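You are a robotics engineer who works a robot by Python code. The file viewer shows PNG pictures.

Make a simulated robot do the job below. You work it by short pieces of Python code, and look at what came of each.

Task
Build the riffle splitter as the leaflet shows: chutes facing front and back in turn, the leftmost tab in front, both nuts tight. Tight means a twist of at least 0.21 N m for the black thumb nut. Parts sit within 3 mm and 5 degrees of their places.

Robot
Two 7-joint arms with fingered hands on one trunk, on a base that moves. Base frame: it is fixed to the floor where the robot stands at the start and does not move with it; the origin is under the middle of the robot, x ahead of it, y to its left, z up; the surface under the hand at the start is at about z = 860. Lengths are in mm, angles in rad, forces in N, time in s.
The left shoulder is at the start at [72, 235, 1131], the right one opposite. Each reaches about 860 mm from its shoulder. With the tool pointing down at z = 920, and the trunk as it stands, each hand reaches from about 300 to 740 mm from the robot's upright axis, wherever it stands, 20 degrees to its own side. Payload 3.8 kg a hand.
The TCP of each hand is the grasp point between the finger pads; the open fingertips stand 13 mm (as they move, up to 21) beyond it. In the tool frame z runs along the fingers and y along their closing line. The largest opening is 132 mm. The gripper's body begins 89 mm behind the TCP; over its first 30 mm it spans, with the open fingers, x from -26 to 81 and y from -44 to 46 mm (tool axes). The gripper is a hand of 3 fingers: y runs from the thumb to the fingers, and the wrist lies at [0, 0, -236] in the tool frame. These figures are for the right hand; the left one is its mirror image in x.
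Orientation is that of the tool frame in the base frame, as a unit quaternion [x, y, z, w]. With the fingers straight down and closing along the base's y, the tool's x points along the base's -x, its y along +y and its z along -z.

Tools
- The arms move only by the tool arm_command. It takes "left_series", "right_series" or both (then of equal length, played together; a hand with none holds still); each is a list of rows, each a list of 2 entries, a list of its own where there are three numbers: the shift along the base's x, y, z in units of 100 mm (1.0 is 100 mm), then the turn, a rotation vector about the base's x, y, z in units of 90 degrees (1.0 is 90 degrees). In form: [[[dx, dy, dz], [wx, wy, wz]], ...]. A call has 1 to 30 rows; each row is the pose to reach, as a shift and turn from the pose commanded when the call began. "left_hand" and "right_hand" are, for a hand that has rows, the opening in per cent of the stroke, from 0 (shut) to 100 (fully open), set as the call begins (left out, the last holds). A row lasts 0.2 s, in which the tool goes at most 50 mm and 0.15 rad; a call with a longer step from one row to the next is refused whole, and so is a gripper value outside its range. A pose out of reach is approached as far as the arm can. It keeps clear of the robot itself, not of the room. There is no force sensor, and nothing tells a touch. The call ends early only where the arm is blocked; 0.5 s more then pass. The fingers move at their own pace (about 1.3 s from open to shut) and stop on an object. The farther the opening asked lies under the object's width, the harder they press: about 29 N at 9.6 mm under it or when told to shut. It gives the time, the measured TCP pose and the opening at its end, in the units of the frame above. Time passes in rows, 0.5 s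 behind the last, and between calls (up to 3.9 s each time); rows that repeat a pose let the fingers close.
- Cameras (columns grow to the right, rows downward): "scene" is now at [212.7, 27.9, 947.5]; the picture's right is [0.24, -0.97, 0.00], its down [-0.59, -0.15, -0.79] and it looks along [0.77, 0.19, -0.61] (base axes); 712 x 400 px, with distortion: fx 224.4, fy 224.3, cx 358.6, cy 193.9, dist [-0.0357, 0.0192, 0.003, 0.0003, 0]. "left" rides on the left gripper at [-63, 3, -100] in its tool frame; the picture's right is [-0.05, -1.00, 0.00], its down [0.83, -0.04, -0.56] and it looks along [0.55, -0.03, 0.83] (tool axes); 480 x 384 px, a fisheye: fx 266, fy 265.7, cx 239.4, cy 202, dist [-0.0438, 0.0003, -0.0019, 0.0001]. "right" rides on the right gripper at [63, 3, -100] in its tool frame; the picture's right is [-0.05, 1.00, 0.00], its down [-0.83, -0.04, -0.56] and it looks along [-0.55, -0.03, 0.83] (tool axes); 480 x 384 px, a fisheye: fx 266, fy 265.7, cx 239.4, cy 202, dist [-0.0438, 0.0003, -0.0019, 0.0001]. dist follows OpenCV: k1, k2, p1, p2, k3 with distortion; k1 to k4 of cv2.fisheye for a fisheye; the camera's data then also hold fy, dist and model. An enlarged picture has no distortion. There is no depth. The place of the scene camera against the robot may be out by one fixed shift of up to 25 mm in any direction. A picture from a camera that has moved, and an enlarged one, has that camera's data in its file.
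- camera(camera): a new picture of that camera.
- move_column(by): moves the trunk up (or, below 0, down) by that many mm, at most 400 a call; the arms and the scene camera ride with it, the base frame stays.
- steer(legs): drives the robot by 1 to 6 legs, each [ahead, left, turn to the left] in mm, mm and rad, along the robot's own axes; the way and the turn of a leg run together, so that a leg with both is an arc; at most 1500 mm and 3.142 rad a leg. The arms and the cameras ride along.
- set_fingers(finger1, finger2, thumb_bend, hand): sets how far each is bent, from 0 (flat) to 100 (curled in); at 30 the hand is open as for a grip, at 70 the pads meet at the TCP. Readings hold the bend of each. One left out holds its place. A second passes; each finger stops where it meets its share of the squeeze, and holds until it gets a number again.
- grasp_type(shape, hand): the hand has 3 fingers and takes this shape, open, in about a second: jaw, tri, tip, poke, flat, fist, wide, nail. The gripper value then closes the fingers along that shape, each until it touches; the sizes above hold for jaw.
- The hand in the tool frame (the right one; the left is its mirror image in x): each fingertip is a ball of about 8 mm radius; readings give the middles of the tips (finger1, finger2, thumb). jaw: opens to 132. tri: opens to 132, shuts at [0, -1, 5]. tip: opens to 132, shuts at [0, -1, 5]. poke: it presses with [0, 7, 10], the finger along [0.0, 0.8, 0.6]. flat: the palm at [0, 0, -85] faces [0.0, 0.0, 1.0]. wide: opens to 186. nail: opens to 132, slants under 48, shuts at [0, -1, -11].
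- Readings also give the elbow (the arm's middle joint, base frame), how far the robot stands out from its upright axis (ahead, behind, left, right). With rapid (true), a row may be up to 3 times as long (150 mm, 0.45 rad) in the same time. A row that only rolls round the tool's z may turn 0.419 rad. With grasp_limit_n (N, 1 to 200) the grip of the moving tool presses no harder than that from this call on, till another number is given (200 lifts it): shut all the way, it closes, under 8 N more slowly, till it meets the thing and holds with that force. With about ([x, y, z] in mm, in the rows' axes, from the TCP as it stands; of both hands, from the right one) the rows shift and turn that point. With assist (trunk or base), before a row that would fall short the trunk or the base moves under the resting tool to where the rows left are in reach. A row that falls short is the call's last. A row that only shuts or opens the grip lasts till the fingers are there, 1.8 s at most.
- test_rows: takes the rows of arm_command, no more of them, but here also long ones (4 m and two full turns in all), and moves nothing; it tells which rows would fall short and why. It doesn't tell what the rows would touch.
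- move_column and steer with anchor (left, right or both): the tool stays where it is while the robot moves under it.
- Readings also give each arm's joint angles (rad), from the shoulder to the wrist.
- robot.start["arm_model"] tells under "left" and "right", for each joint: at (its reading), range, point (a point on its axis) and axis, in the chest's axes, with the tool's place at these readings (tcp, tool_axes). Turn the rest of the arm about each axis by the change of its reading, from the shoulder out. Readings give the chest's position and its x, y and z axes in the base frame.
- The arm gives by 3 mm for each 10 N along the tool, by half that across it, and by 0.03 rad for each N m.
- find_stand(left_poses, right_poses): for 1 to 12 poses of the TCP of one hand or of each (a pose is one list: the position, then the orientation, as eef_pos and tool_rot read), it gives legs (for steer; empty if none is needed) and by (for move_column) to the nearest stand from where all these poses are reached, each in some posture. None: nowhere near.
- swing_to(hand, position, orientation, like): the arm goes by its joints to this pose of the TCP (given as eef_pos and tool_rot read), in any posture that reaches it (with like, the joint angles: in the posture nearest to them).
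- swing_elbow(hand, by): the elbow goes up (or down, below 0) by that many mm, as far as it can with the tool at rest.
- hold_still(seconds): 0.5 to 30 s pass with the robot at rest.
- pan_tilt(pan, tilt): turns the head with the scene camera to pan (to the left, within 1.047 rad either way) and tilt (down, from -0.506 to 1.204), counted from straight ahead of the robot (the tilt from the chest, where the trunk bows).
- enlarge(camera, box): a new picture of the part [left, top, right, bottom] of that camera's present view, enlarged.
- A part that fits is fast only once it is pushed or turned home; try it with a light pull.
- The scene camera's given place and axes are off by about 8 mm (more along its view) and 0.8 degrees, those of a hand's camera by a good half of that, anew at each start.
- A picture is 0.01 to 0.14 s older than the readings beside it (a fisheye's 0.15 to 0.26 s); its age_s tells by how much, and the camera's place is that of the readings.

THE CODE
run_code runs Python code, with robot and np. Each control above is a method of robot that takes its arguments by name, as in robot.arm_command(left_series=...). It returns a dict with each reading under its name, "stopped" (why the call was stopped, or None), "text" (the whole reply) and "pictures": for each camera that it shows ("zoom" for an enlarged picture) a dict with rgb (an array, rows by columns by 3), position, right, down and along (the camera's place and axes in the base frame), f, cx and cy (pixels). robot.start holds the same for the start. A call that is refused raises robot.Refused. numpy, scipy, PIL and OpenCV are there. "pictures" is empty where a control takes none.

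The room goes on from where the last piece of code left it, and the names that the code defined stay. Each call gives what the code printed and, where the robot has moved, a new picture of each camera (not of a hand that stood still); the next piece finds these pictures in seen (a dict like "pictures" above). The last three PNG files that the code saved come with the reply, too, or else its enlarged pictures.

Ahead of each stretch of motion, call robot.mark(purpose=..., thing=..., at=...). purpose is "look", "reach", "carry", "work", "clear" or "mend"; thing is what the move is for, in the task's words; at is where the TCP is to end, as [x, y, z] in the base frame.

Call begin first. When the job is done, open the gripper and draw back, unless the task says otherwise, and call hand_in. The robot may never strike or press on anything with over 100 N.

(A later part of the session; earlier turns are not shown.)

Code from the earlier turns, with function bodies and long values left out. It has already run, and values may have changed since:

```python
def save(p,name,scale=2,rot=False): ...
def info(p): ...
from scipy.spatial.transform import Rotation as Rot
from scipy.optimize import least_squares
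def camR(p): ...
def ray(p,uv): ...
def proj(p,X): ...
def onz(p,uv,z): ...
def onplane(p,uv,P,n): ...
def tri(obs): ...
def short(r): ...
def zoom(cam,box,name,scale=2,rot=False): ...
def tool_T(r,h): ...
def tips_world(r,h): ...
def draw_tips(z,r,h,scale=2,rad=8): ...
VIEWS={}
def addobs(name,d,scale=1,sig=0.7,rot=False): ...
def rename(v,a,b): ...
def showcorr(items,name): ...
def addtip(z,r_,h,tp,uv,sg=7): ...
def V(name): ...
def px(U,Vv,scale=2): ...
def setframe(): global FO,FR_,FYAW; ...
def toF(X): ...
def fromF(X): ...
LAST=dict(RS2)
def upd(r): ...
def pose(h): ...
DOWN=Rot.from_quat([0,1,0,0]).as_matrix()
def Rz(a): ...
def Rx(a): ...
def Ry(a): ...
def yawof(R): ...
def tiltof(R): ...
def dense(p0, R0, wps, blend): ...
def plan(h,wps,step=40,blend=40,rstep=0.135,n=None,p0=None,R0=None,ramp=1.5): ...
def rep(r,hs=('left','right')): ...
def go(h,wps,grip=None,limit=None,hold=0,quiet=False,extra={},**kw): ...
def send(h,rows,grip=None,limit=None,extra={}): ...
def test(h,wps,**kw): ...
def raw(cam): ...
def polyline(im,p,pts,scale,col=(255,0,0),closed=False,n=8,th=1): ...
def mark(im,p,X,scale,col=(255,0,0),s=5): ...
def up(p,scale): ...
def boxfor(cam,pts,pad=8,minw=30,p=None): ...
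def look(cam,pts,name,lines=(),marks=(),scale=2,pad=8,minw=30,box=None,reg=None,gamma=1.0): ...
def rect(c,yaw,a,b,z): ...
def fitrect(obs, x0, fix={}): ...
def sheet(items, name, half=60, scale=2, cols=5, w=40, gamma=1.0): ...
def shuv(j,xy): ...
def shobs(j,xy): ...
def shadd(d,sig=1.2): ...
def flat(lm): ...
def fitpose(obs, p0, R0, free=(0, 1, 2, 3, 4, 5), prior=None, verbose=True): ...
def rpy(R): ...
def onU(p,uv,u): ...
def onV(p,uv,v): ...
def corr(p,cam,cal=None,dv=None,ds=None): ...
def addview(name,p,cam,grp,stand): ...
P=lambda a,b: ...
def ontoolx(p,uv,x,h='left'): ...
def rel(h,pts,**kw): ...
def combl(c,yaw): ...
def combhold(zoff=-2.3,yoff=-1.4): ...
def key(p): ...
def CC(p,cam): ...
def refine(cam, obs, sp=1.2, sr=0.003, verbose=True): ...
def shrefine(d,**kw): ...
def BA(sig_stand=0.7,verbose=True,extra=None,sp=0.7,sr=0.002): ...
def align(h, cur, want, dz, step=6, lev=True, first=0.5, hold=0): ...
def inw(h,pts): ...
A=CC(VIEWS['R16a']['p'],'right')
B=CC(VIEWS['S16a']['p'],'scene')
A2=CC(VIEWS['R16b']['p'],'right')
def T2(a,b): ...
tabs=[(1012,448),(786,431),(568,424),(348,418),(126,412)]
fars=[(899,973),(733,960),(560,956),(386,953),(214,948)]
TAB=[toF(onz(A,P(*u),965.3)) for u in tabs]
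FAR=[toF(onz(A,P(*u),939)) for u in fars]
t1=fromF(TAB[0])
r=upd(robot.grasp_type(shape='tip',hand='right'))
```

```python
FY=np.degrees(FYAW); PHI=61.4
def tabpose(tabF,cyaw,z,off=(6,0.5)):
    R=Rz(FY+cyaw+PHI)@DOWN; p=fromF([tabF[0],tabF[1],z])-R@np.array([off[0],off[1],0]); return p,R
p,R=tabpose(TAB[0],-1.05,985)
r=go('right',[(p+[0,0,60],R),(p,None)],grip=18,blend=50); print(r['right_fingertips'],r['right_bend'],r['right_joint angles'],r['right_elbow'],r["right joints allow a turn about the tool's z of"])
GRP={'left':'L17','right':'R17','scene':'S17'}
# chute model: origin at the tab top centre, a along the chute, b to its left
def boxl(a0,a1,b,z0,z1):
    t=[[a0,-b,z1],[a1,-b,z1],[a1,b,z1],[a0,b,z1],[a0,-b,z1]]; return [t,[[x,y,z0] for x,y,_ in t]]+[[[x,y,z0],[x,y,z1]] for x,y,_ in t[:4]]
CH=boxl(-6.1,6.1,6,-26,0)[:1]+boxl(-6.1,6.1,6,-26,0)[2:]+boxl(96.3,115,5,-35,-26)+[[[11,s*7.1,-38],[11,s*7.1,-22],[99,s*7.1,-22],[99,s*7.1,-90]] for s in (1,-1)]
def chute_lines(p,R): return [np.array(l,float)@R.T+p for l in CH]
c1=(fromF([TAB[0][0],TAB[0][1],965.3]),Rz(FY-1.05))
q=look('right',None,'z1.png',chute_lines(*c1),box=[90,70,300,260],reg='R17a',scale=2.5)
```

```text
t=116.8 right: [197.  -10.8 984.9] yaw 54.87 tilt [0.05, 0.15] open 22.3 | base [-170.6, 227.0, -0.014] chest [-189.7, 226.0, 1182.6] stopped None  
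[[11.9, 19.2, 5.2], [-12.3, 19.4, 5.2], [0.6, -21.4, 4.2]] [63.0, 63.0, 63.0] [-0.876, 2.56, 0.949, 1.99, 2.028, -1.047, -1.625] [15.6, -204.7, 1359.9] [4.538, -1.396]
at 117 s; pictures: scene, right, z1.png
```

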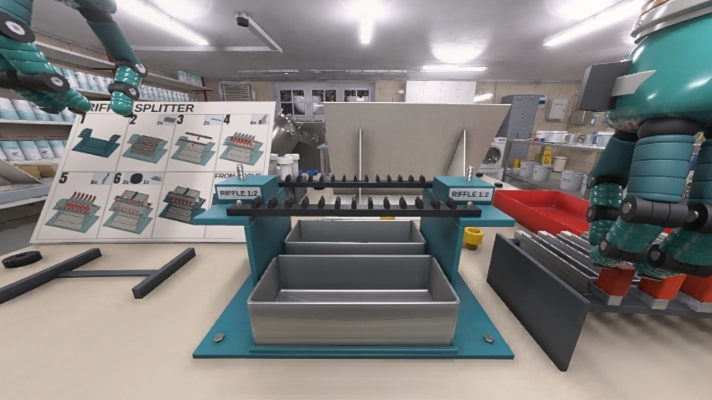

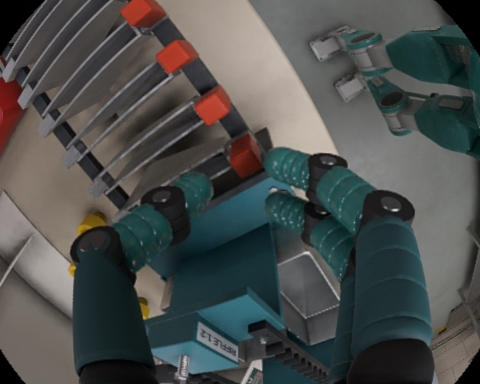

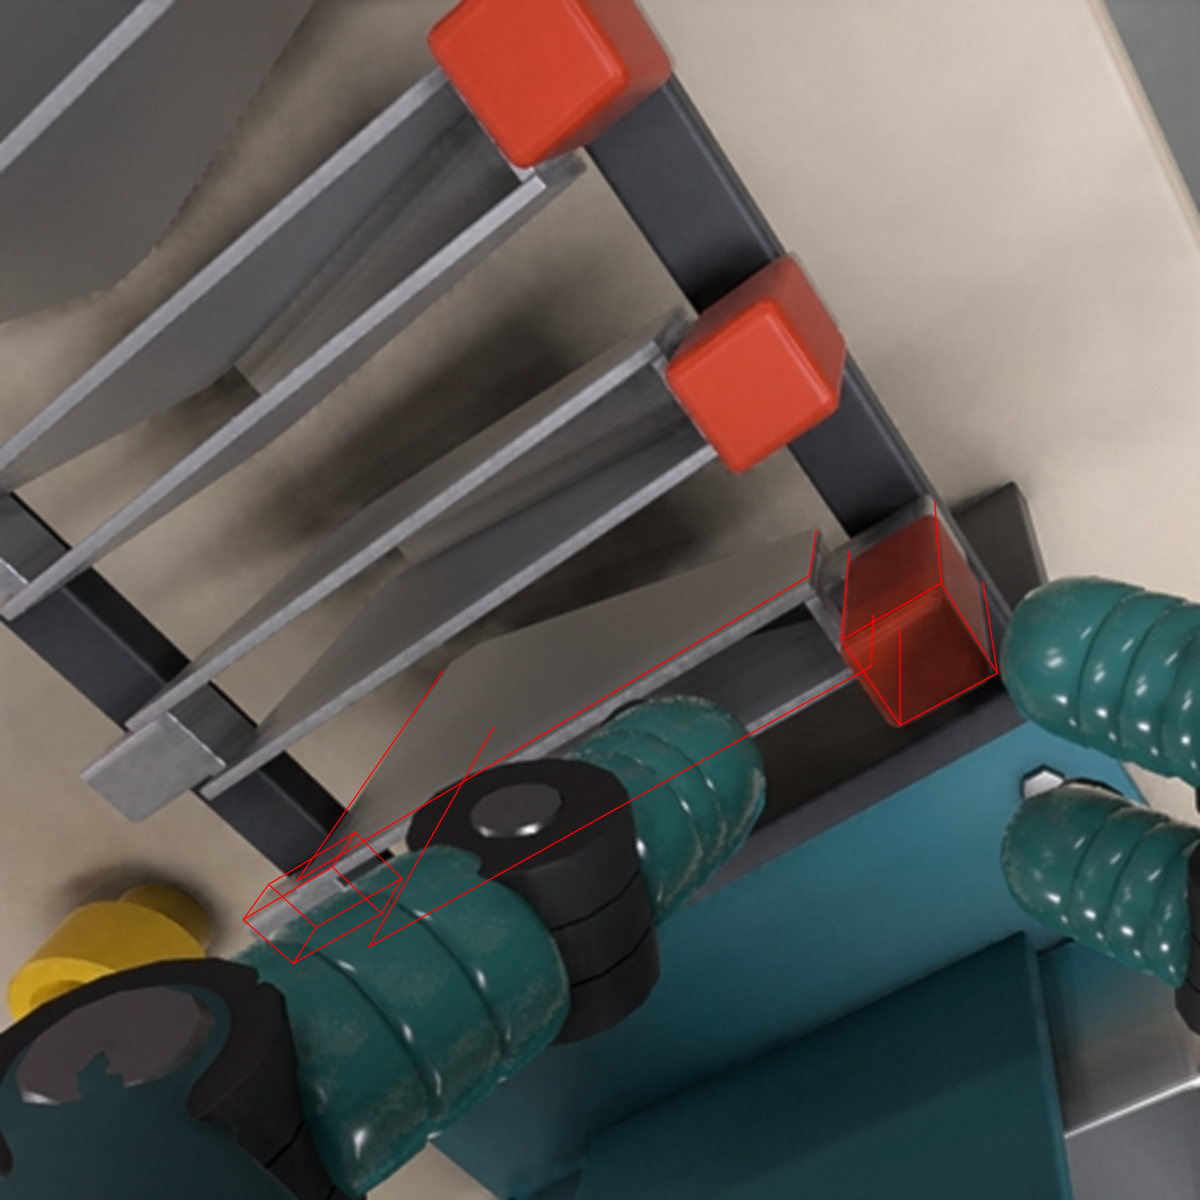

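```python
def onchute(p,uv,c,b): 
    X=onplane(p,uv,c[0]+c[1]@[0,b,0],c[1][:,1]); return (X-c[0])@c[1]
print([onchute(q,P(*u),c1,-7.1) for u in ((455,660),(560,612),(820,531),(340,828),(400,738))])
c4=(fromF([TAB[3][0],TAB[3][1],965.3]),Rz(FY)); print([onchute(q,P(*u),c4,7.1) for u in ((0,323),(110,289),(155,248),(312,2))])
p,R=tabpose(TAB[0],-1.05,960)
r=go('right',[(p,R)],step=15)
r=upd(robot.arm_command(right_series=[[[0,0,0],[0,0,0]]],right_hand=0,grasp_limit_n=24)); rep(r,('right',)); print(r['right_fingertips'],r['right_bend'])
q=look('right',None,'z1.png',chute_lines(*c1),box=[90,70,300,260],reg='R17b',scale=2.5)
```

```text
[array([ 96.6,  -7.1, -91.5]), array([ 66.8,  -7.1, -78.2]), array([ 10.3,  -7.1, -36.4]), array([ 96.4,  -7.1, -33.6]), array([ 97.2,  -7.1, -61.8])]
[array([ 99.3,   7.1, -63.9]), array([100.8,   7.1, -94.8]), array([ 89.5,   7.1, -94.5]), array([ 30.1,   7.1, -53.4])]
t=118.2 right: [197.5 -10.8 959.7] yaw 55.28 tilt [0.0, 0.0] open 24.3 | base [-170.6, 227.0, -0.014] chest [-190.4, 226.7, 1181.9] stopped None  
t=119.3 right: [197.5 -10.6 959.9] yaw 55.44 tilt [0.15, -0.05] open 4.7 | base [-170.6, 227.0, -0.014] chest [-190.6, 226.6, 1181.9] stopped None  
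[[12.2, 14.6, 6.2], [-12.8, 7.4, 5.5], [0.2, -10.9, 4.2]] [65.0, 70.0, 69.0]
at 119 s; pictures: scene, right, z1.png
```

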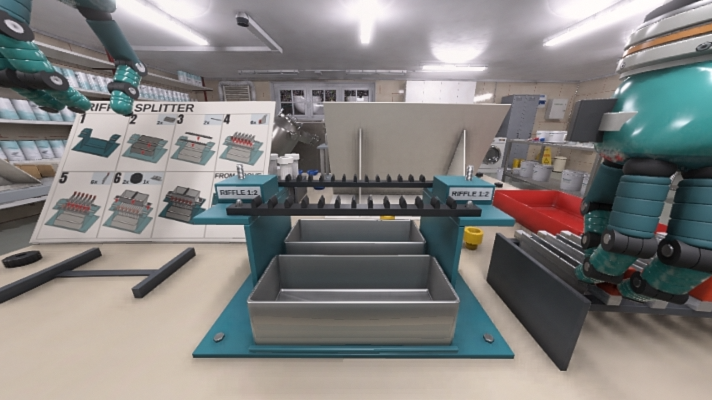

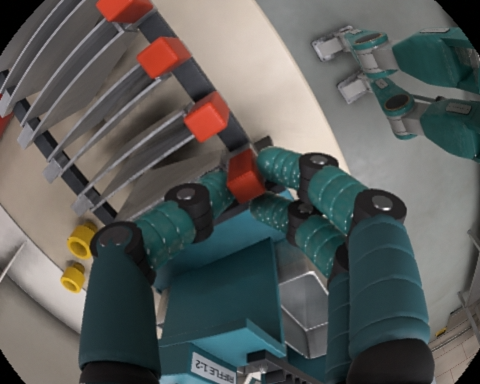

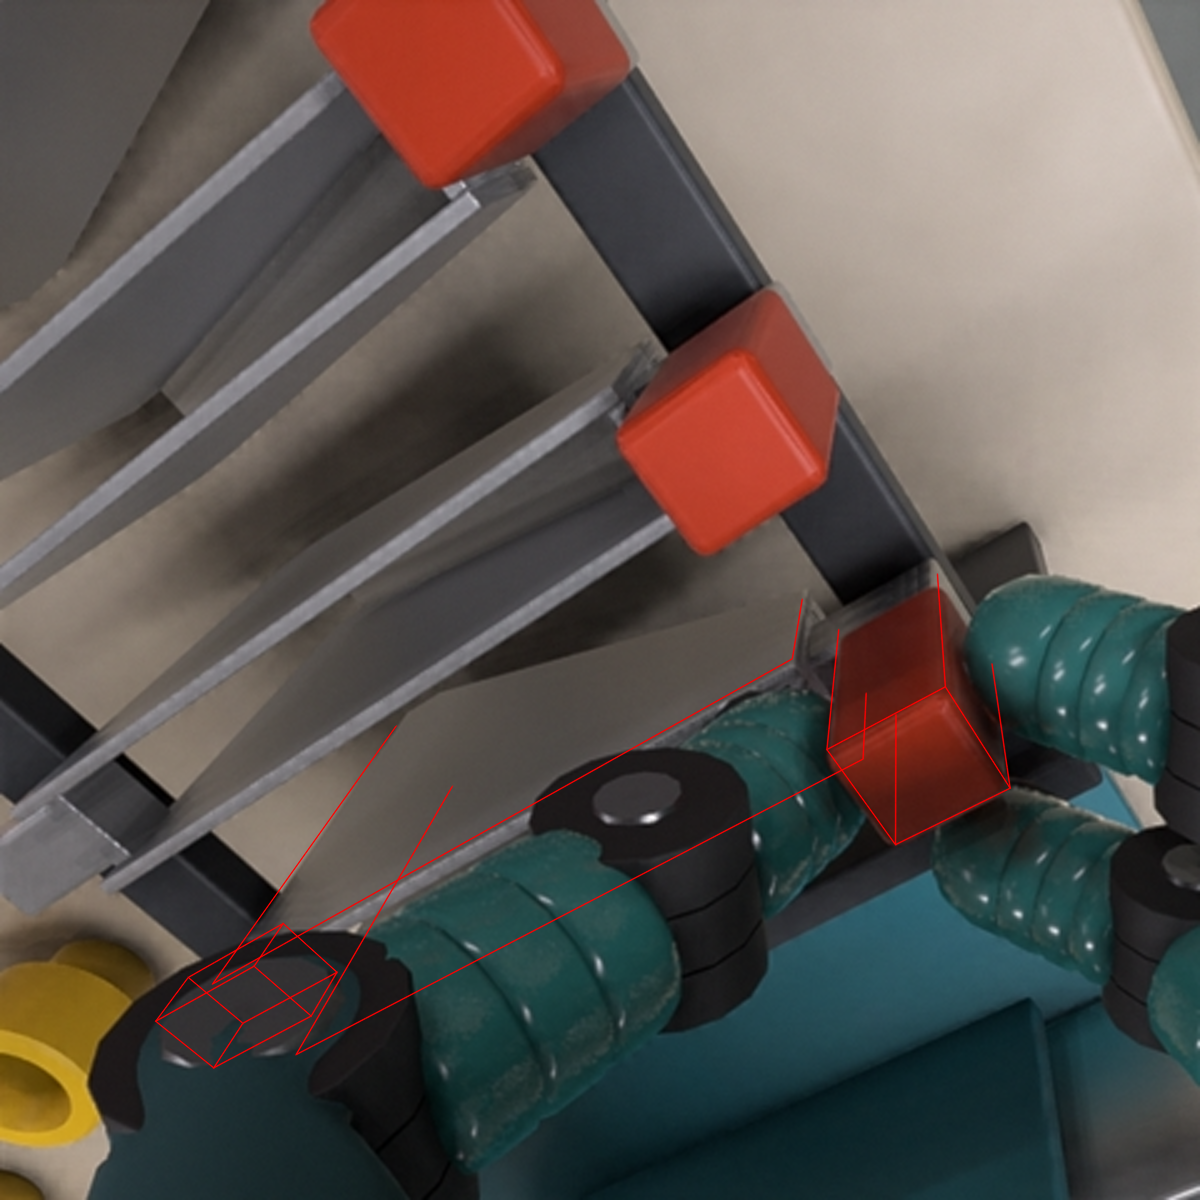

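```python
r=upd(robot.set_fingers(finger1=80,thumb_bend=80,hand='right')); rep(r,('right',)); print(r['right_fingertips'],r['right_bend'],r['right_shape'])
q=look('right',None,'z1.png',chute_lines(*c1),box=[90,70,300,260],reg='R17c',scale=2.5)
```

```text
t=120.2 right: [196.8 -10.6 958.8] yaw 55.28 tilt [-0.21, 0.15] open 9.1 | base [-170.6, 227.0, -0.014] chest [-190.6, 226.6, 1181.9] stopped None  
[[11.1, 16.0, 5.8], [-12.3, 3.4, 3.0], [-0.7, -4.0, 0.1]] [65.0, 72.0, 70.0] fingers
at 120 s; pictures: scene, right, z1.png
```

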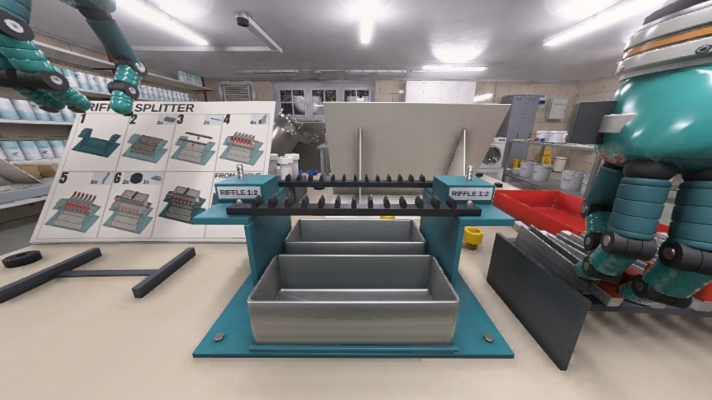

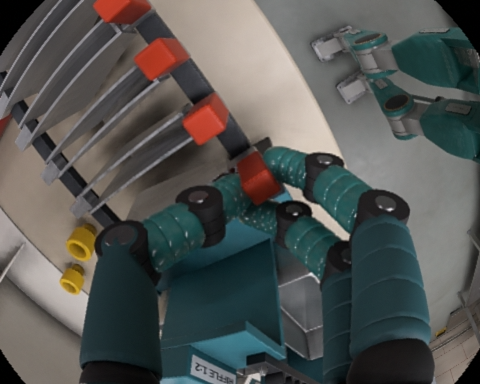

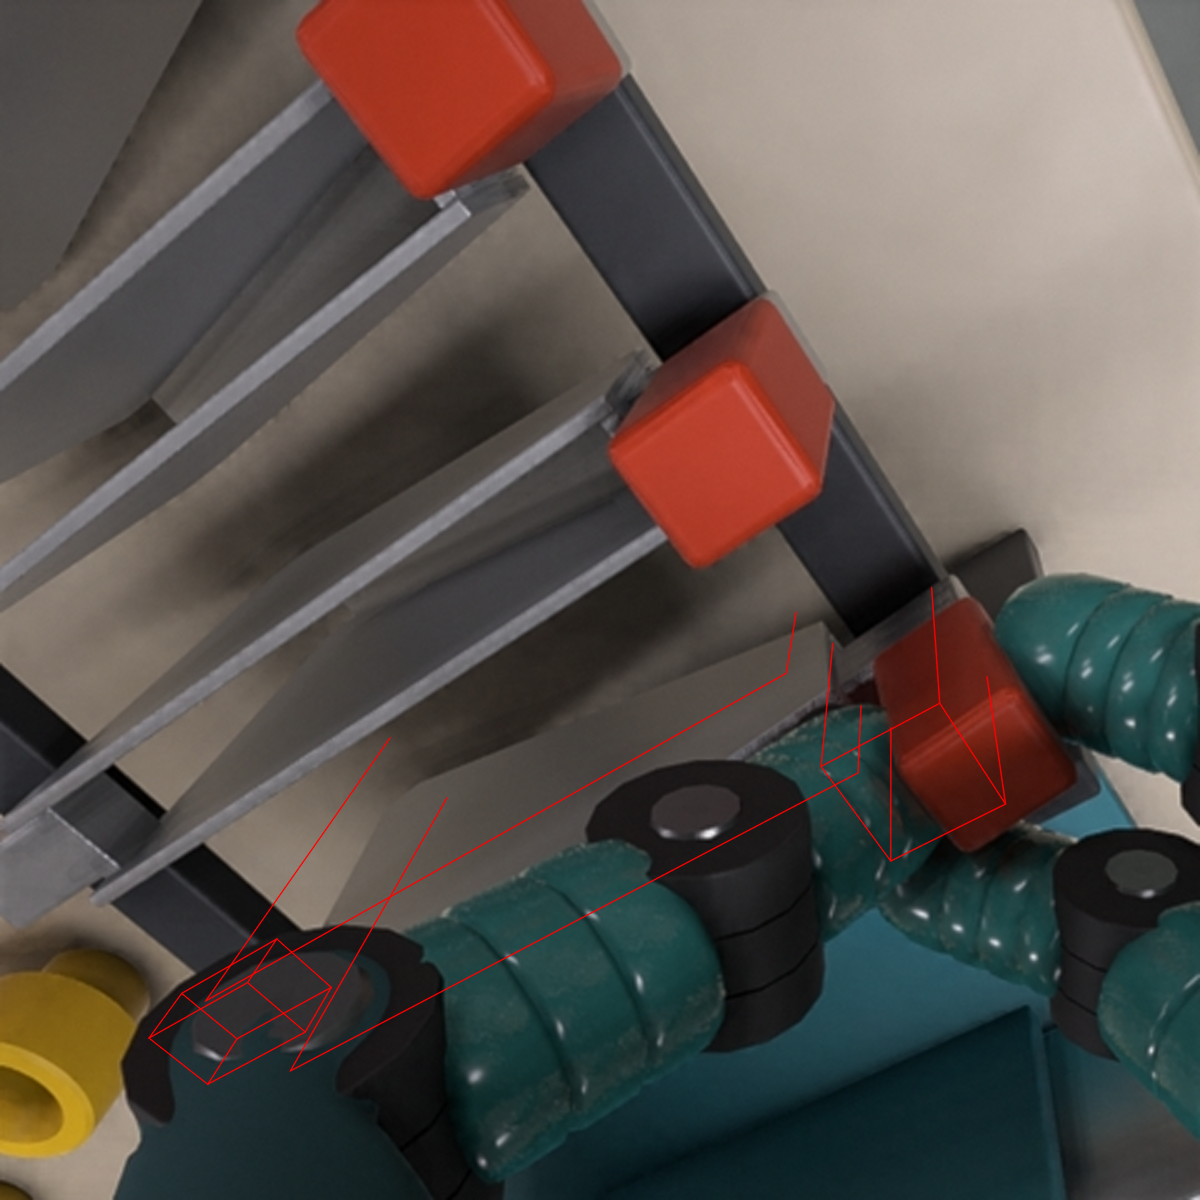

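```python
q2=look('scene',None,'z2.png',chute_lines(*c1),box=[490,200,680,330],reg='S17a',scale=2)
q3=look('left',[c1[0],c1[0]+c1[1]@[115,0,-26]],'z3.png',chute_lines(*c1),pad=15,scale=2)
```

```text
at 120 s; pictures: z2.png, z3.png
```

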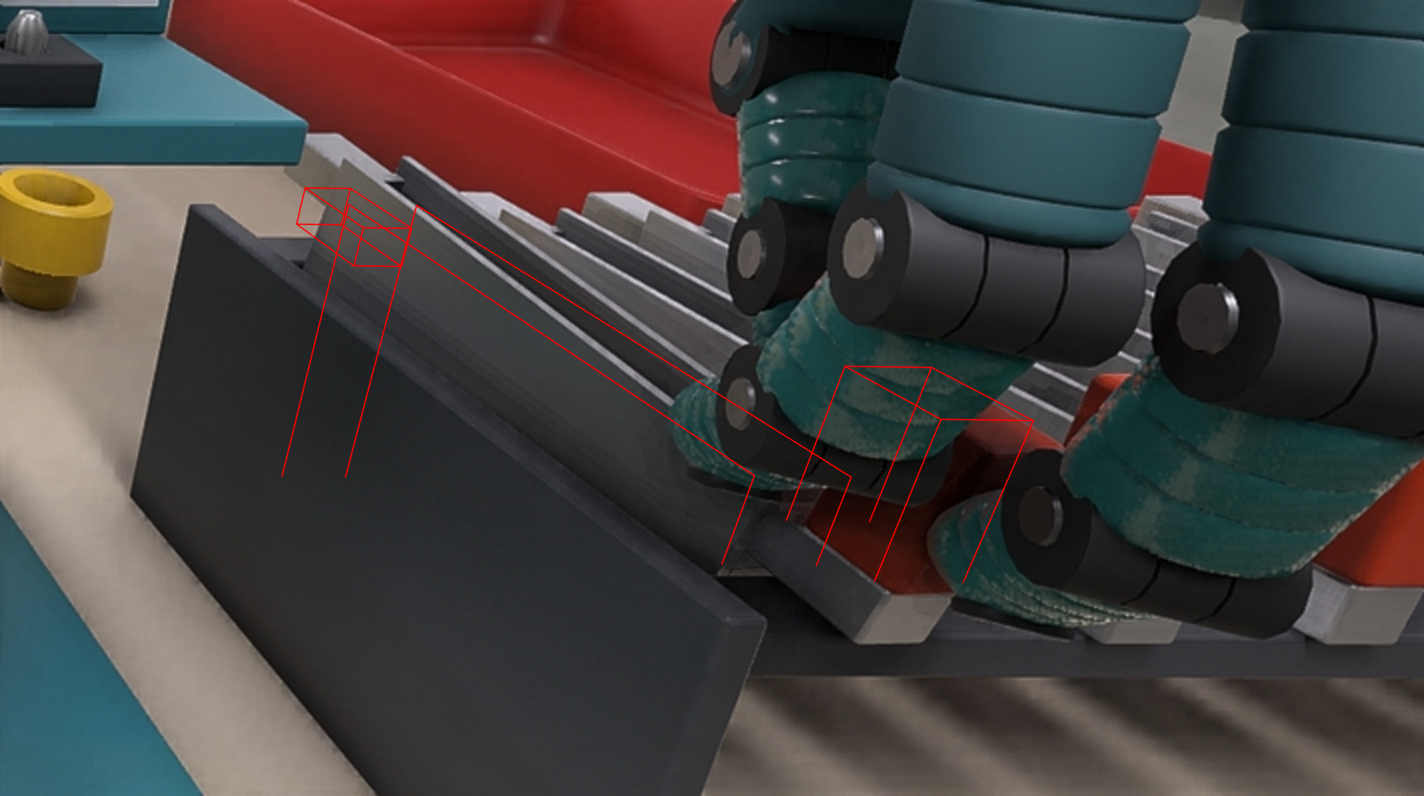

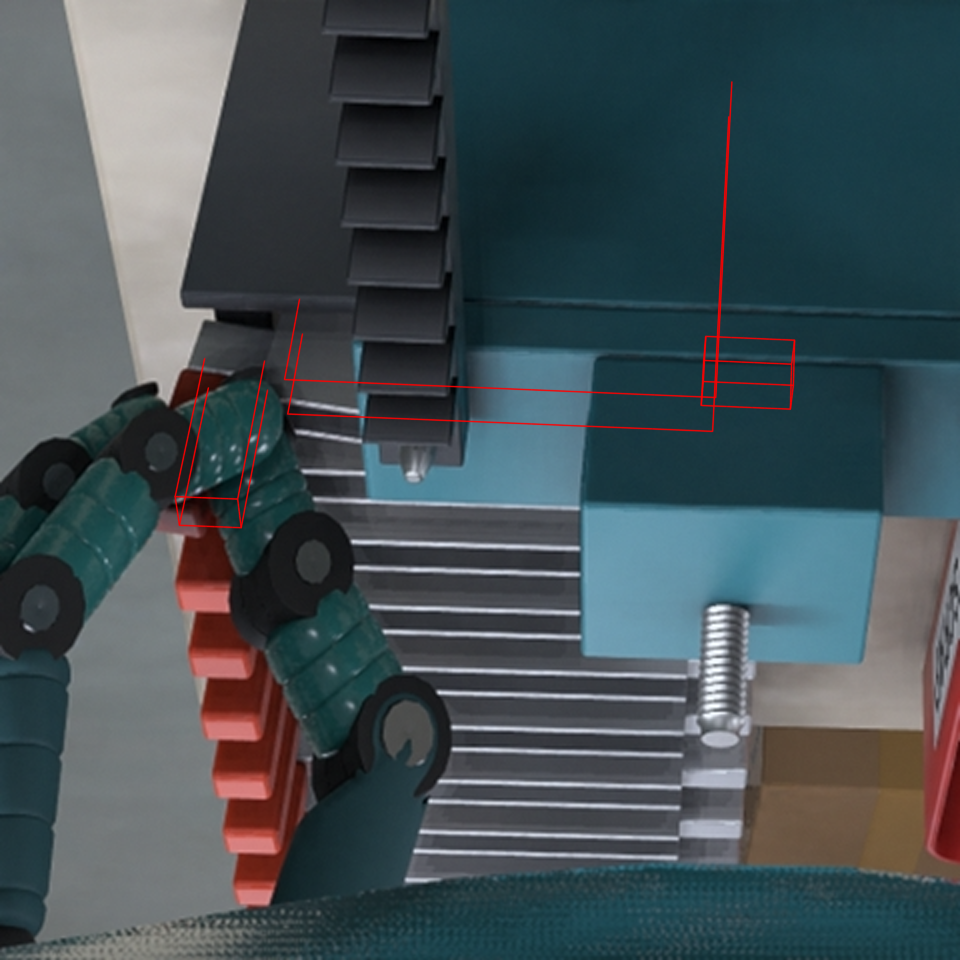

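```python
MP=dict(tNR=(-6.1,-6,0),tNL=(-6.1,6,0),tFL=(6.1,6,0),tFR=(6.1,-6,0),nlBL=(-5.2,5,-35),nlBR=(-5.2,-5,-35),nlTL=(-5.2,5,-26),nlTR=(-5.2,-5,-26),
  flTL=(114.6,5,-26),flTR=(114.6,-5,-26),flBL=(114.6,5,-35),flBR=(114.6,-5,-35),pfL=(98.8,7.1,-22),pfR=(98.8,-7.1,-22),pnL=(10.6,7.1,-22),pnR=(10.6,-7.1,-22),pbL=(10.4,7.1,-37.3),pbR=(10.4,-7.1,-37.3),dR=(97,-7.1,-92),dL=(97,7.1,-92))
def pts(p,d,sc=2): return [(p,px(u[0],u[1],sc),MP[k]) for k,u in d.items()]
ob=pts(q2,dict(flTL=(303,134),flTR=(342,134),pfL=(343,161),pfR=(406,156),nlBL=(853,642),nlBR=(923,642),nlTL=(886,594),nlTR=(951,596)))+pts(q,dict(tNR=(1020,686),tNL=(1080,778),tFL=(967,855),tFR=(898,768),pbR=(823,620),dR=(407,790)),2.5)
cp,cR=fitpose(ob,*c1); print(toF(cp),rpy(FR_.T@cR))
tp,tR=pose('right'); IH=((cp-tp)@tR,tR.T@cR); print(IH[0])
S=CC(VIEWS['S16b']['p'],'scene')
fb=[onU(S,px(x,y),-59)[1] for x,y in ((27,531),(194,533),(362,534),(532,535),(702,536),(872,537),(1043,538),(1212,539),(1380,540))]; bb=[onU(S,px(x,y),45)[1] for x,y in ((21,264),(136,265),(251,265),(367,266),(483,267),(599,267),(715,268),(831,269),(947,269),(1063,270),(1178,271),(1294,271),(1408,272))]
print(np.array(fb),np.array(bb),np.polyfit(np.arange(-4,5),fb,1),np.polyfit(np.arange(-6,7),bb,1), onU(S,px(677,536),-59),onU(S,px(727,536),-59),onU(S,px(702,447),-59))
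```

```text
res [ 0.7  1.3  1.1  0.3  0.4 -0.2  1.5 -0.5  0.2 -0.3  0.  -0.4  0.2 -0.1 -0.1 -0.8  0.  -0.4 -0.7  0.1 -0.1  0.2  0.5 -0.  -1.2  0.6 -2.4 -2.1]
[-109.2 -216.6  965.8] [0.04, -6.62, 1.53]
[ 7.1  7.6 -7. ]
[ 64.5  48.7  32.8  16.7   0.6 -15.6 -31.8 -47.8 -63.8] [ 96.7  80.8  64.8  48.8  32.7  16.7   0.6 -15.5 -31.6 -47.6 -63.6 -79.7 -95.5] [-16.1   0.5] [-16.    0.6] [-59.    2.9 996.4] [-59.   -1.8 996.4] [ -59.     0.6 1005.3]
at 120 s; pictures: none, as the robot has not moved
```

```python
V0=0.55; PITCH=16.03
def slotv(k): return V0+(5.5-(k-1))*PITCH   # k=1 is the leftmost
def toolfor(tabF,cyaw,IH,pitch=0):
    Rc=Rz(FY+cyaw)@Ry(pitch); R=Rc@IH[1].T; return fromF(tabF)-R@IH[0],R
def chutenow(IH,h='right'):
    tp,tR=pose(h); return tp+tR@IH[0],tR@IH[1]
c=toF(cp); sv=slotv(11); tgt=fromF([-55,sv,1031])
robot.mark(purpose="carry", thing="first chute", at=[float(tgt[0]),float(tgt[1]),1025])
r=go('right',[toolfor([c[0],c[1],c[2]+15],0.5,IH),toolfor([c[0],c[1],1140],0,IH),toolfor([-63,sv,1140],0,IH),toolfor([-63,sv,1120],0,IH)],blend=[6,45,10],step=35)
print(r['right_fingertips'],r['right_bend'])
GRP={'left':'L18','right':'R18','scene':'S18'}
cn=chutenow(IH); L_=chute_lines(*cn); allp=np.vstack(L_)
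q=look('right',None,'z1.png',L_,box=[90,70,300,260],scale=2)
q2=look('scene',allp,'z2.png',L_,scale=1.5,pad=12)
q3=look('left',allp,'z3.png',L_,scale=2,pad=10)
```

```text
t=122.8 right: [ 207.9   11.8 1128. ] yaw 53.49 tilt [-6.61, 0.64] open 9.2 | base [-170.6, 227.0, -0.014] chest [-189.8, 226.2, 1182.8] stopped None {'right hand out of reach, approached as far as the arm can': 'row 7 (row 7: joint 2 at its end (1 is at the shoulder); short by 9.0 mm and 0.0 rad)'} 
[[11.1, 16.0, 5.8], [-12.3, 3.4, 3.0], [-0.7, -4.0, 0.1]] [65.0, 72.0, 70.0]
at 123 s; pictures: scene, right, z1.png, z2.png, z3.png
```

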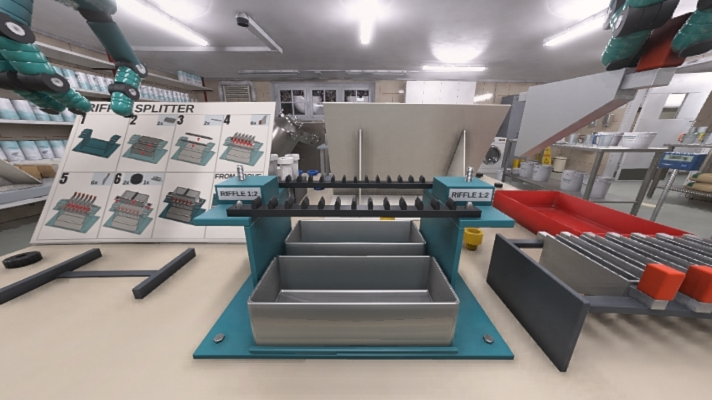

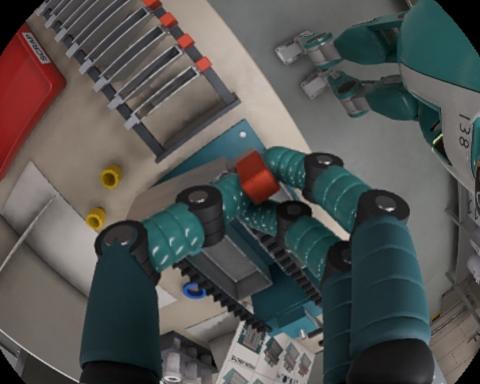

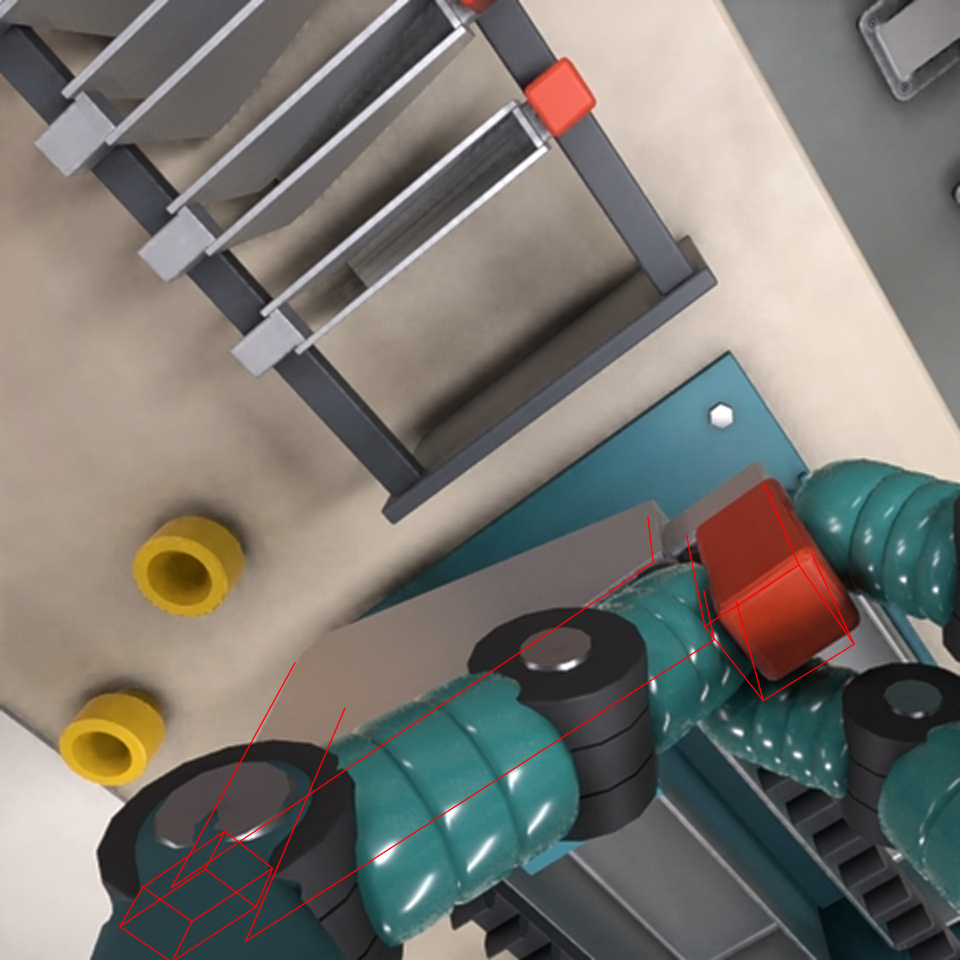

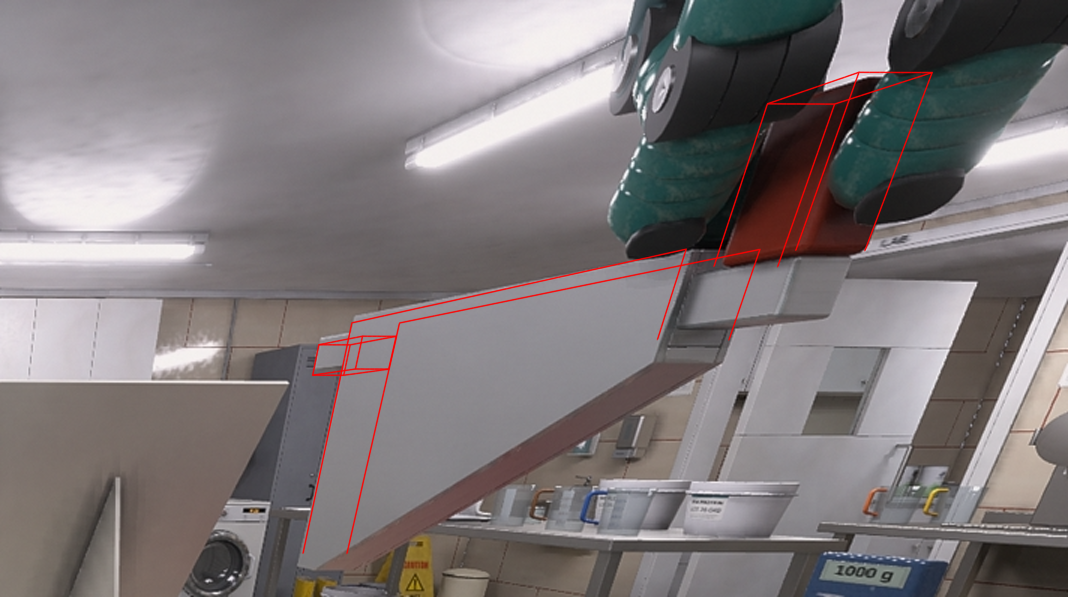

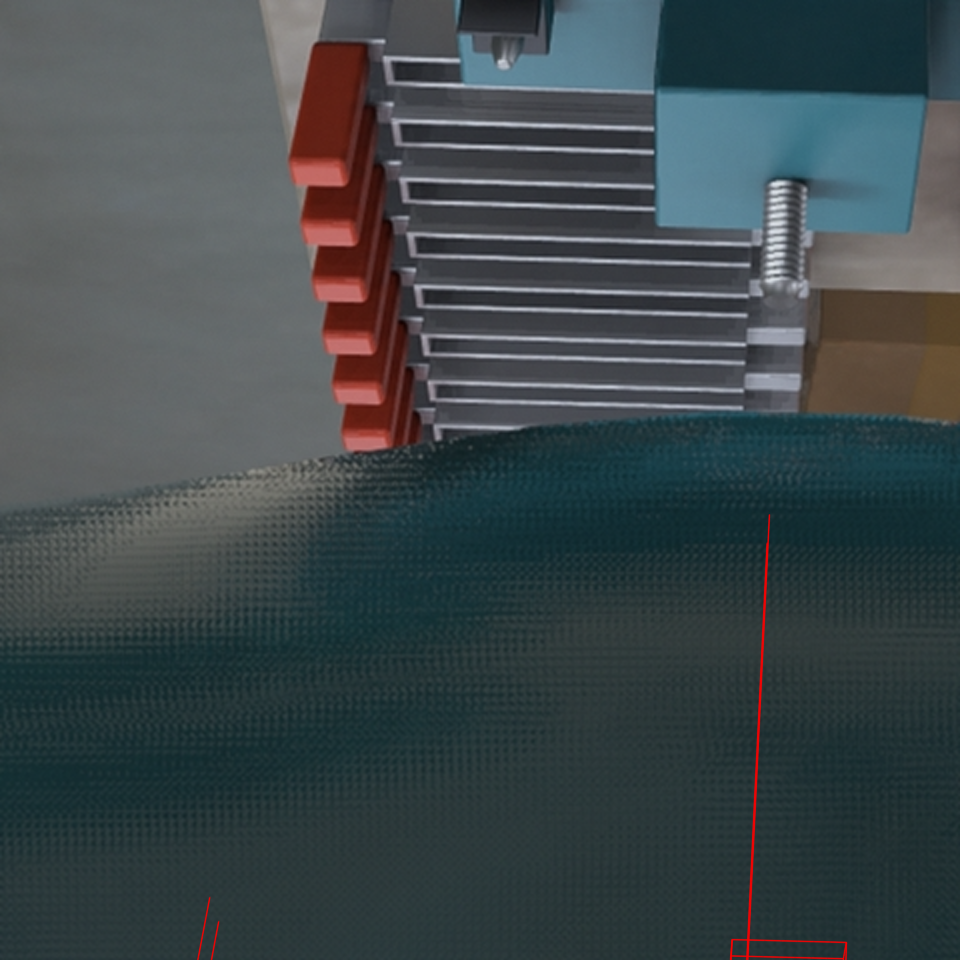

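```python
AM=robot.start['arm_model']
def fk(h,q):
    M=AM[h]; T=np.eye(4); el=None
    for i in range(7):
        R=Rot.from_rotvec(np.array(M['axis'][i])*(q[i]-M['at'][i])).as_matrix(); p=np.array(M['point'][i]); A=np.eye(4); A[:3,:3]=R; A[:3,3]=p-R@p
        if i==3: el=T[:3,:3]@p+T[:3,3]
        T=T@A
    return T[:3,:3]@M['tcp']+T[:3,3],T[:3,:3]@np.array(M['tool_axes']).T,el
def chest(): return np.array(LAST['chest position']),np.array(LAST['chest axes']).T
def fkw(h,q,ch=None):
    c,C=ch or chest(); p,R,e=fk(h,q); return c+C@p,C@R,c+C@e
qn=np.array(LAST['right_joint angles']); print(qn.round(2).tolist(),fkw('right',qn)[0],pose('right')[0],LAST['right_elbow'],fkw('right',qn)[2])
def ik(h,p,R,q0,fixq2=None,ch=None):
    lo,hi=np.array(AM[h]['range']).T
    def res(q):
        a,B,e=fkw(h,q,ch); return np.r_[a-p,300*Rot.from_matrix(B@R.T).as_rotvec(),0.05*(q-q0),[] if fixq2 is None else [100*(q[1]-fixq2)]]
    s=least_squares(res,np.clip(q0,lo+1e-3,hi-1e-3),bounds=(lo,hi)); return s.x,np.linalg.norm(s.fun[:6])
tp,tR=pose('right'); q_=qn.copy()
for q2_ in np.arange(2.5,0.7,-0.2):
    q_,e=ik('right',tp,tR,q_,q2_); print(q_.round(2).tolist(),round(e,1),fkw('right',q_)[2])
```

```text
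[-1.09, 2.56, 1.6, 1.68, 2.13, -1.68, -1.61] [ 208.1   11.5 1126.9] [ 207.9   11.8 1128. ] [29.2, -204.5, 1333.5] [  27.9 -205.2 1335.8]
[-1.07, 2.55, 1.57, 1.69, 2.14, -1.66, -1.61] 2.1 [  24.8 -206.  1339.4]
[-1.07, 2.53, 1.57, 1.71, 2.14, -1.65, -1.61] 8.9 [  19.  -212.4 1339.2]
[-1.07, 2.5, 1.57, 1.74, 2.14, -1.64, -1.61] 15.7 [  13.1 -218.7 1338.8]
[-1.07, 2.47, 1.57, 1.77, 2.14, -1.62, -1.61] 22.5 [   7.1 -224.9 1338.2]
[-1.07, 2.45, 1.57, 1.79, 2.14, -1.61, -1.61] 29.4 [   0.9 -231.  1337.6]
[-1.07, 2.42, 1.57, 1.82, 2.14, -1.6, -1.61] 36.2 [  -5.4 -236.9 1336.8]
[-1.07, 2.39, 1.57, 1.84, 2.14, -1.58, -1.62] 43.1 [ -11.9 -242.7 1335.9]
[-1.07, 2.37, 1.57, 1.87, 2.13, -1.57, -1.62] 50.0 [ -18.6 -248.4 1334.9]
[-1.06, 2.34, 1.57, 1.89, 2.13, -1.56, -1.62] 57.0 [ -25.5 -254.  1333.7]
at 123 s; pictures: none, as the robot has not moved
```

```python
pT,RT=toolfor([-63,sv,1150],0,IH)
print(robot.test_rows(right_series=plan('right',[(pT,RT)]))['text'])
def simswing(q0,q1,IH=None,n=13):
    for t in np.linspace(0,1,n):
        p,R,e=fkw('right',q0+(q1-q0)*t); s=''
        if IH is not None:
            X=np.array([p+R@(IH[0]+IH[1]@np.array(m)) for m in (MP['dL'],MP['flBL'])]); s=f"deep {X[0]} lug {X[1]}"
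        print(round(t,2),p,'tilt',round(np.degrees(np.arccos(-R[2,2]))),'el',e,s)
sols=[]
for like in ([2.0,1.2,-1.5,1.7,2.13,-1.68,-1.6],[1.9,0.85,-1.07,1.76,1.7,-1.77,-1.6],[2.3,0.9,-1.5,1.6,1.7,-1.77,-1.6],[1.9,0.85,-1.07,1.76,-1.45,1.77,1.5]):
    q_,e=ik('right',pT,RT,np.array(like)); sols.append(q_); print(q_.round(2).tolist(),round(e,1),fkw('right',q_)[2])
simswing(qn,sols[0],IH)
```

```text
right hand would fall short: row 1, 2, 3, 4, 5 (row 1: joint 2 at its end (1 is at the shoulder); short by 12.0 mm and 0.0 rad; another posture of the arm reaches the last pose; with assist the robot looks for a place from which the rows are in reach)
right fingertips at the last pose, as now bent (base frame): [[234.0, 130.0, 1138.0], [258.0, 142.0, 1138.0], [258.0, 127.0, 1141.0]]
[2.07, 0.89, -1.49, 1.54, 2.15, -1.65, -1.45] 0.0 [ 114.1 -119.2 1353.5]
[1.83, 0.83, -1.11, 1.54, 1.95, -1.87, -1.33] 0.0 [ 138.8 -121.8 1292.8]
[2.04, 0.89, -1.45, 1.54, 2.13, -1.67, -1.43] 0.0 [ 117.3 -120.6 1346.5]
[1.83, 0.83, -1.12, 1.54, -1.19, 1.86, 1.81] 0.0 [ 138.6 -121.8 1293.4]
0.0 [ 208.1   11.5 1126.9] tilt 7 el [  27.9 -205.2 1335.8] deep [ 296.2    7.7 1043.4] lug [ 313.3    4.  1100.4]
0.08 [ 216.2  -61.  1168.5] tilt 2 el [ -21.3 -228.4 1365.8] deep [ 310.3  -86.9 1096.1] lug [ 320.2  -89.8 1154.9]
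0.17 [ 209.4 -128.7 1200.6] tilt 5 el [ -70.7 -254.  1372.4] deep [ 303.3 -171.2 1136.4] lug [ 307.1 -176.3 1195.7]
0.25 [ 195.7 -184.4 1213.2] tilt 9 el [-111.  -280.2 1357. ] deep [ 286.4 -236.2 1151.4] lug [ 285.  -246.3 1210.2]
0.33 [ 186.2 -220.4 1204.5] tilt 14 el [-134.3 -304.  1324.9] deep [ 273.9 -273.5 1139.4] lug [ 268.8 -290.7 1196.3]
0.42 [ 189.3 -230.8 1180.5] tilt 20 el [-135.5 -321.8 1284.2] deep [ 275.8 -277.3 1109. ] lug [ 269.1 -302.4 1162.8]
0.5 [ 206.2 -212.4 1152.2] tilt 27 el [-113.8 -330.1 1244.6] deep [ 292.9 -246.1 1074. ] lug [ 287.8 -278.6 1123.8]
0.58 [ 231.3 -167.2 1129.8] tilt 32 el [ -72.8 -326.  1215.5] deep [ 318.  -184.6 1046.5] lug [ 317.4 -222.4 1092.7]
0.67 [ 254.8 -101.9 1118.7] tilt 34 el [ -20.  -308.1 1204.4] deep [ 339.9 -103.6 1032. ] lug [ 346.1 -143.1 1076.3]
0.75 [ 268.3  -27.8 1118.1] tilt 33 el [  34.6 -276.2 1214.8] deep [ 350.4  -18.1 1029.1] lug [ 364.   -54.9 1074.1]
0.83 [ 269.2   42.4 1123.3] tilt 27 el [  80.7 -231.9 1246.4] deep [ 349.1   55.9 1032.7] lug [ 368.2   26.6 1081.1]
0.92 [ 262.1   97.1 1130.7] tilt 18 el [ 109.2 -178.3 1295.1] deep [ 343.3  106.  1040.8] lug [ 364.    88.2 1093.8]
1.0 [ 255.3  129.3 1141.9] tilt 7 el [ 114.1 -119.2 1353.5] deep [ 343.2  126.2 1058. ] lug [ 360.5  122.5 1115. ]
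at 123 s; pictures: scene
```

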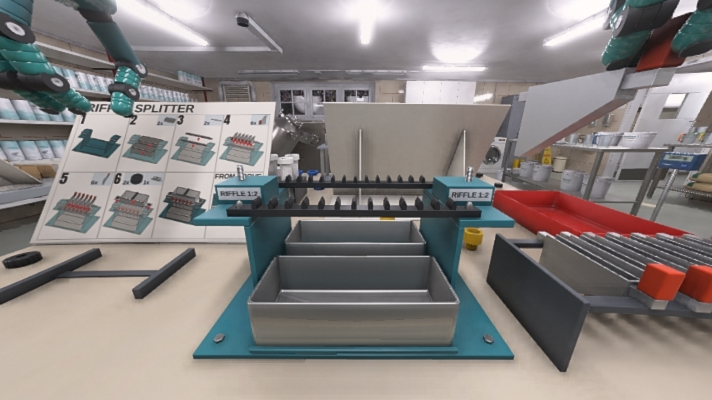

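```python
def swingstats(q0,q1,IH):
    p0=fkw('right',q0)[0]; p1=fkw('right',q1)[0]; dev=0; low=9e9; tl=0; lowF=9e9
    for t in np.linspace(0,1,41):
        p,R,e=fkw('right',q0+(q1-q0)*t); s=np.clip((p-p0)@(p1-p0)/((p1-p0)@(p1-p0)),0,1); dev=max(dev,np.linalg.norm(p-p0-s*(p1-p0)))
        X=p+R@(IH[0]+IH[1]@np.array(MP['dL'])); low=min(low,X[2]); tl=max(tl,np.degrees(np.arccos(-R[2,2])))
    return round(dev),round(low),round(tl)
for tabF in ([-63,sv,1200],[-63,sv,1240],[-63,-150,1200],[-63,-220,1200],[-63,-260,1200],[-30,-220,1180],[-63,-330,1180]):
    pT,RT=toolfor(tabF,0,IH)
    for like in ([2.0,1.2,-1.5,1.7,2.13,-1.68,-1.6],[1.6,1.0,-1.0,1.7,1.9,-1.77,-1.6],[2.4,1.2,-1.9,1.7,2.3,-1.5,-1.6]):
        q_,e=ik('right',pT,RT,np.array(like)); print(tabF,q_.round(2).tolist(),round(e,1),swingstats(qn,q_,IH))
```

```text
[-63, -71.58500000000001, 1200] [2.14, 0.87, -1.47, 1.44, 2.2, -1.75, -1.48] 0.0 (258, 1043, 36)
[-63, -71.58500000000001, 1200] [1.9, 0.8, -1.05, 1.43, 1.97, -1.98, -1.35] 0.0 (279, 1043, 32)
[-63, -71.58500000000001, 1200] [2.36, 0.86, -1.83, 1.44, 2.4, -1.59, -1.62] 0.0 (243, 1043, 41)
[-63, -71.58500000000001, 1240] [2.2, 0.85, -1.46, 1.33, 2.23, -1.84, -1.51] 0.0 (267, 1043, 38)
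[-63, -71.58500000000001, 1240] [2.01, 0.8, -1.12, 1.33, 2.04, -2.01, -1.4] 0.0 (283, 1043, 35)
[-63, -71.58500000000001, 1240] [2.41, 0.84, -1.82, 1.33, 2.43, -1.69, -1.65] 0.0 (252, 1043, 43)
[-63, -150, 1200] [2.11, 1.08, -1.47, 1.55, 2.18, -1.79, -1.57] 0.0 (255, 1043, 29)
[-63, -150, 1200] [1.83, 1.0, -1.02, 1.54, 1.99, -2.01, -1.44] 0.0 (272, 1043, 25)
[-63, -150, 1200] [2.37, 1.05, -1.87, 1.55, 2.35, -1.62, -1.71] 0.0 (243, 1043, 34)
[-63, -220, 1200] [2.08, 1.24, -1.48, 1.59, 2.15, -1.83, -1.68] 0.0 (229, 1043, 22)
[-63, -220, 1200] [1.82, 1.18, -1.07, 1.59, 2.01, -2.01, -1.58] 0.0 (240, 1043, 20)
[-63, -220, 1200] [2.37, 1.21, -1.91, 1.59, 2.3, -1.67, -1.81] 0.0 (219, 1043, 27)
[-63, -260, 1200] [2.07, 1.32, -1.48, 1.6, 2.12, -1.86, -1.76] 0.0 (198, 1043, 19)
[-63, -260, 1200] [1.82, 1.28, -1.11, 1.59, 2.02, -2.01, -1.68] 0.0 (206, 1043, 17)
[-63, -260, 1200] [2.37, 1.3, -1.93, 1.59, 2.26, -1.7, -1.88] 0.0 (190, 1043, 24)
[-30, -220, 1180] [2.04, 1.18, -1.5, 1.49, 2.1, -1.81, -1.76] 0.0 (251, 1043, 24)
[-30, -220, 1180] [1.76, 1.12, -1.05, 1.48, 1.92, -2.01, -1.66] 0.0 (268, 1043, 20)
[-30, -220, 1180] [2.3, 1.15, -1.92, 1.48, 2.27, -1.64, -1.88] 0.0 (239, 1032, 29)
[-63, -330, 1180] [2.01, 1.46, -1.51, 1.6, 2.06, -1.86, -1.93] 0.0 (152, 1043, 14)
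[-63, -330, 1180] [1.71, 1.42, -1.08, 1.6, 1.96, -2.01, -1.85] 0.0 (159, 1043, 11)
[-63, -330, 1180] [2.35, 1.43, -1.98, 1.6, 2.17, -1.72, -2.02] 0.0 (145, 1043, 18)
at 123 s; pictures: none, as the robot has not moved
```

```python
pT,RT=toolfor([-63,-320,1180],0,IH); q_,e=ik('right',pT,RT,np.array([2.0,1.2,-1.5,1.7,2.13,-1.68,-1.6])); print(q_.round(2).tolist(),swingstats(qn,q_,IH))
robot.mark(purpose="mend", thing="first chute", at=[float(x) for x in pT])
r=upd(robot.swing_to(hand='right',position=[float(x) for x in pT],orientation=[float(x) for x in Rot.from_matrix(RT).as_quat()],like=[float(x) for x in q_])); rep(r,('right',)); print(r['right_joint angles'],r['right_elbow'],r['right_fingertips'],r["right joints allow a turn about the tool's z of"] if "right joints allow a turn about the tool's z of" in r else '')
wps=[toolfor([-63,sv,1150],0,IH),toolfor([-63,sv,1120],0,IH)]
test('right',wps,blend=30)
```

```text
[2.01, 1.45, -1.5, 1.61, 2.07, -1.86, -1.9] (158, 1043, 14)
Traceback (most recent call last):
  File "code84", line 4, in <module>
    r=upd(robot.swing_to(hand='right',position=[float(x) for x in pT],orientation=[float(x) for x in Rot.from_matrix(RT).as_quat()],like=[float(x) for x in q_])); rep(r,('right',)); print(r['right_joint angles'],r['right_elbow'],r['right_fingertips'],r["right joints allow a turn about the tool's z of"] if "right joints allow a turn about the tool's z of" in r else '')
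          ~~~~~~~~~~~~~~^^^^^^^^^^^^^^^^^^^^^^^^^^^^^^^^^^^^^^^^^^^^^^^^^^^^^^^^^^^^^^^^^^^^^^^^^^^^^^^^^^^^^^^^^^^^^^^^^^^^^^^^^^^^^^^^^^^^^^^^^^^^^^^^^^^^^^^^
Refused: it found no way there; nothing moved
at 123 s; pictures: scene
```

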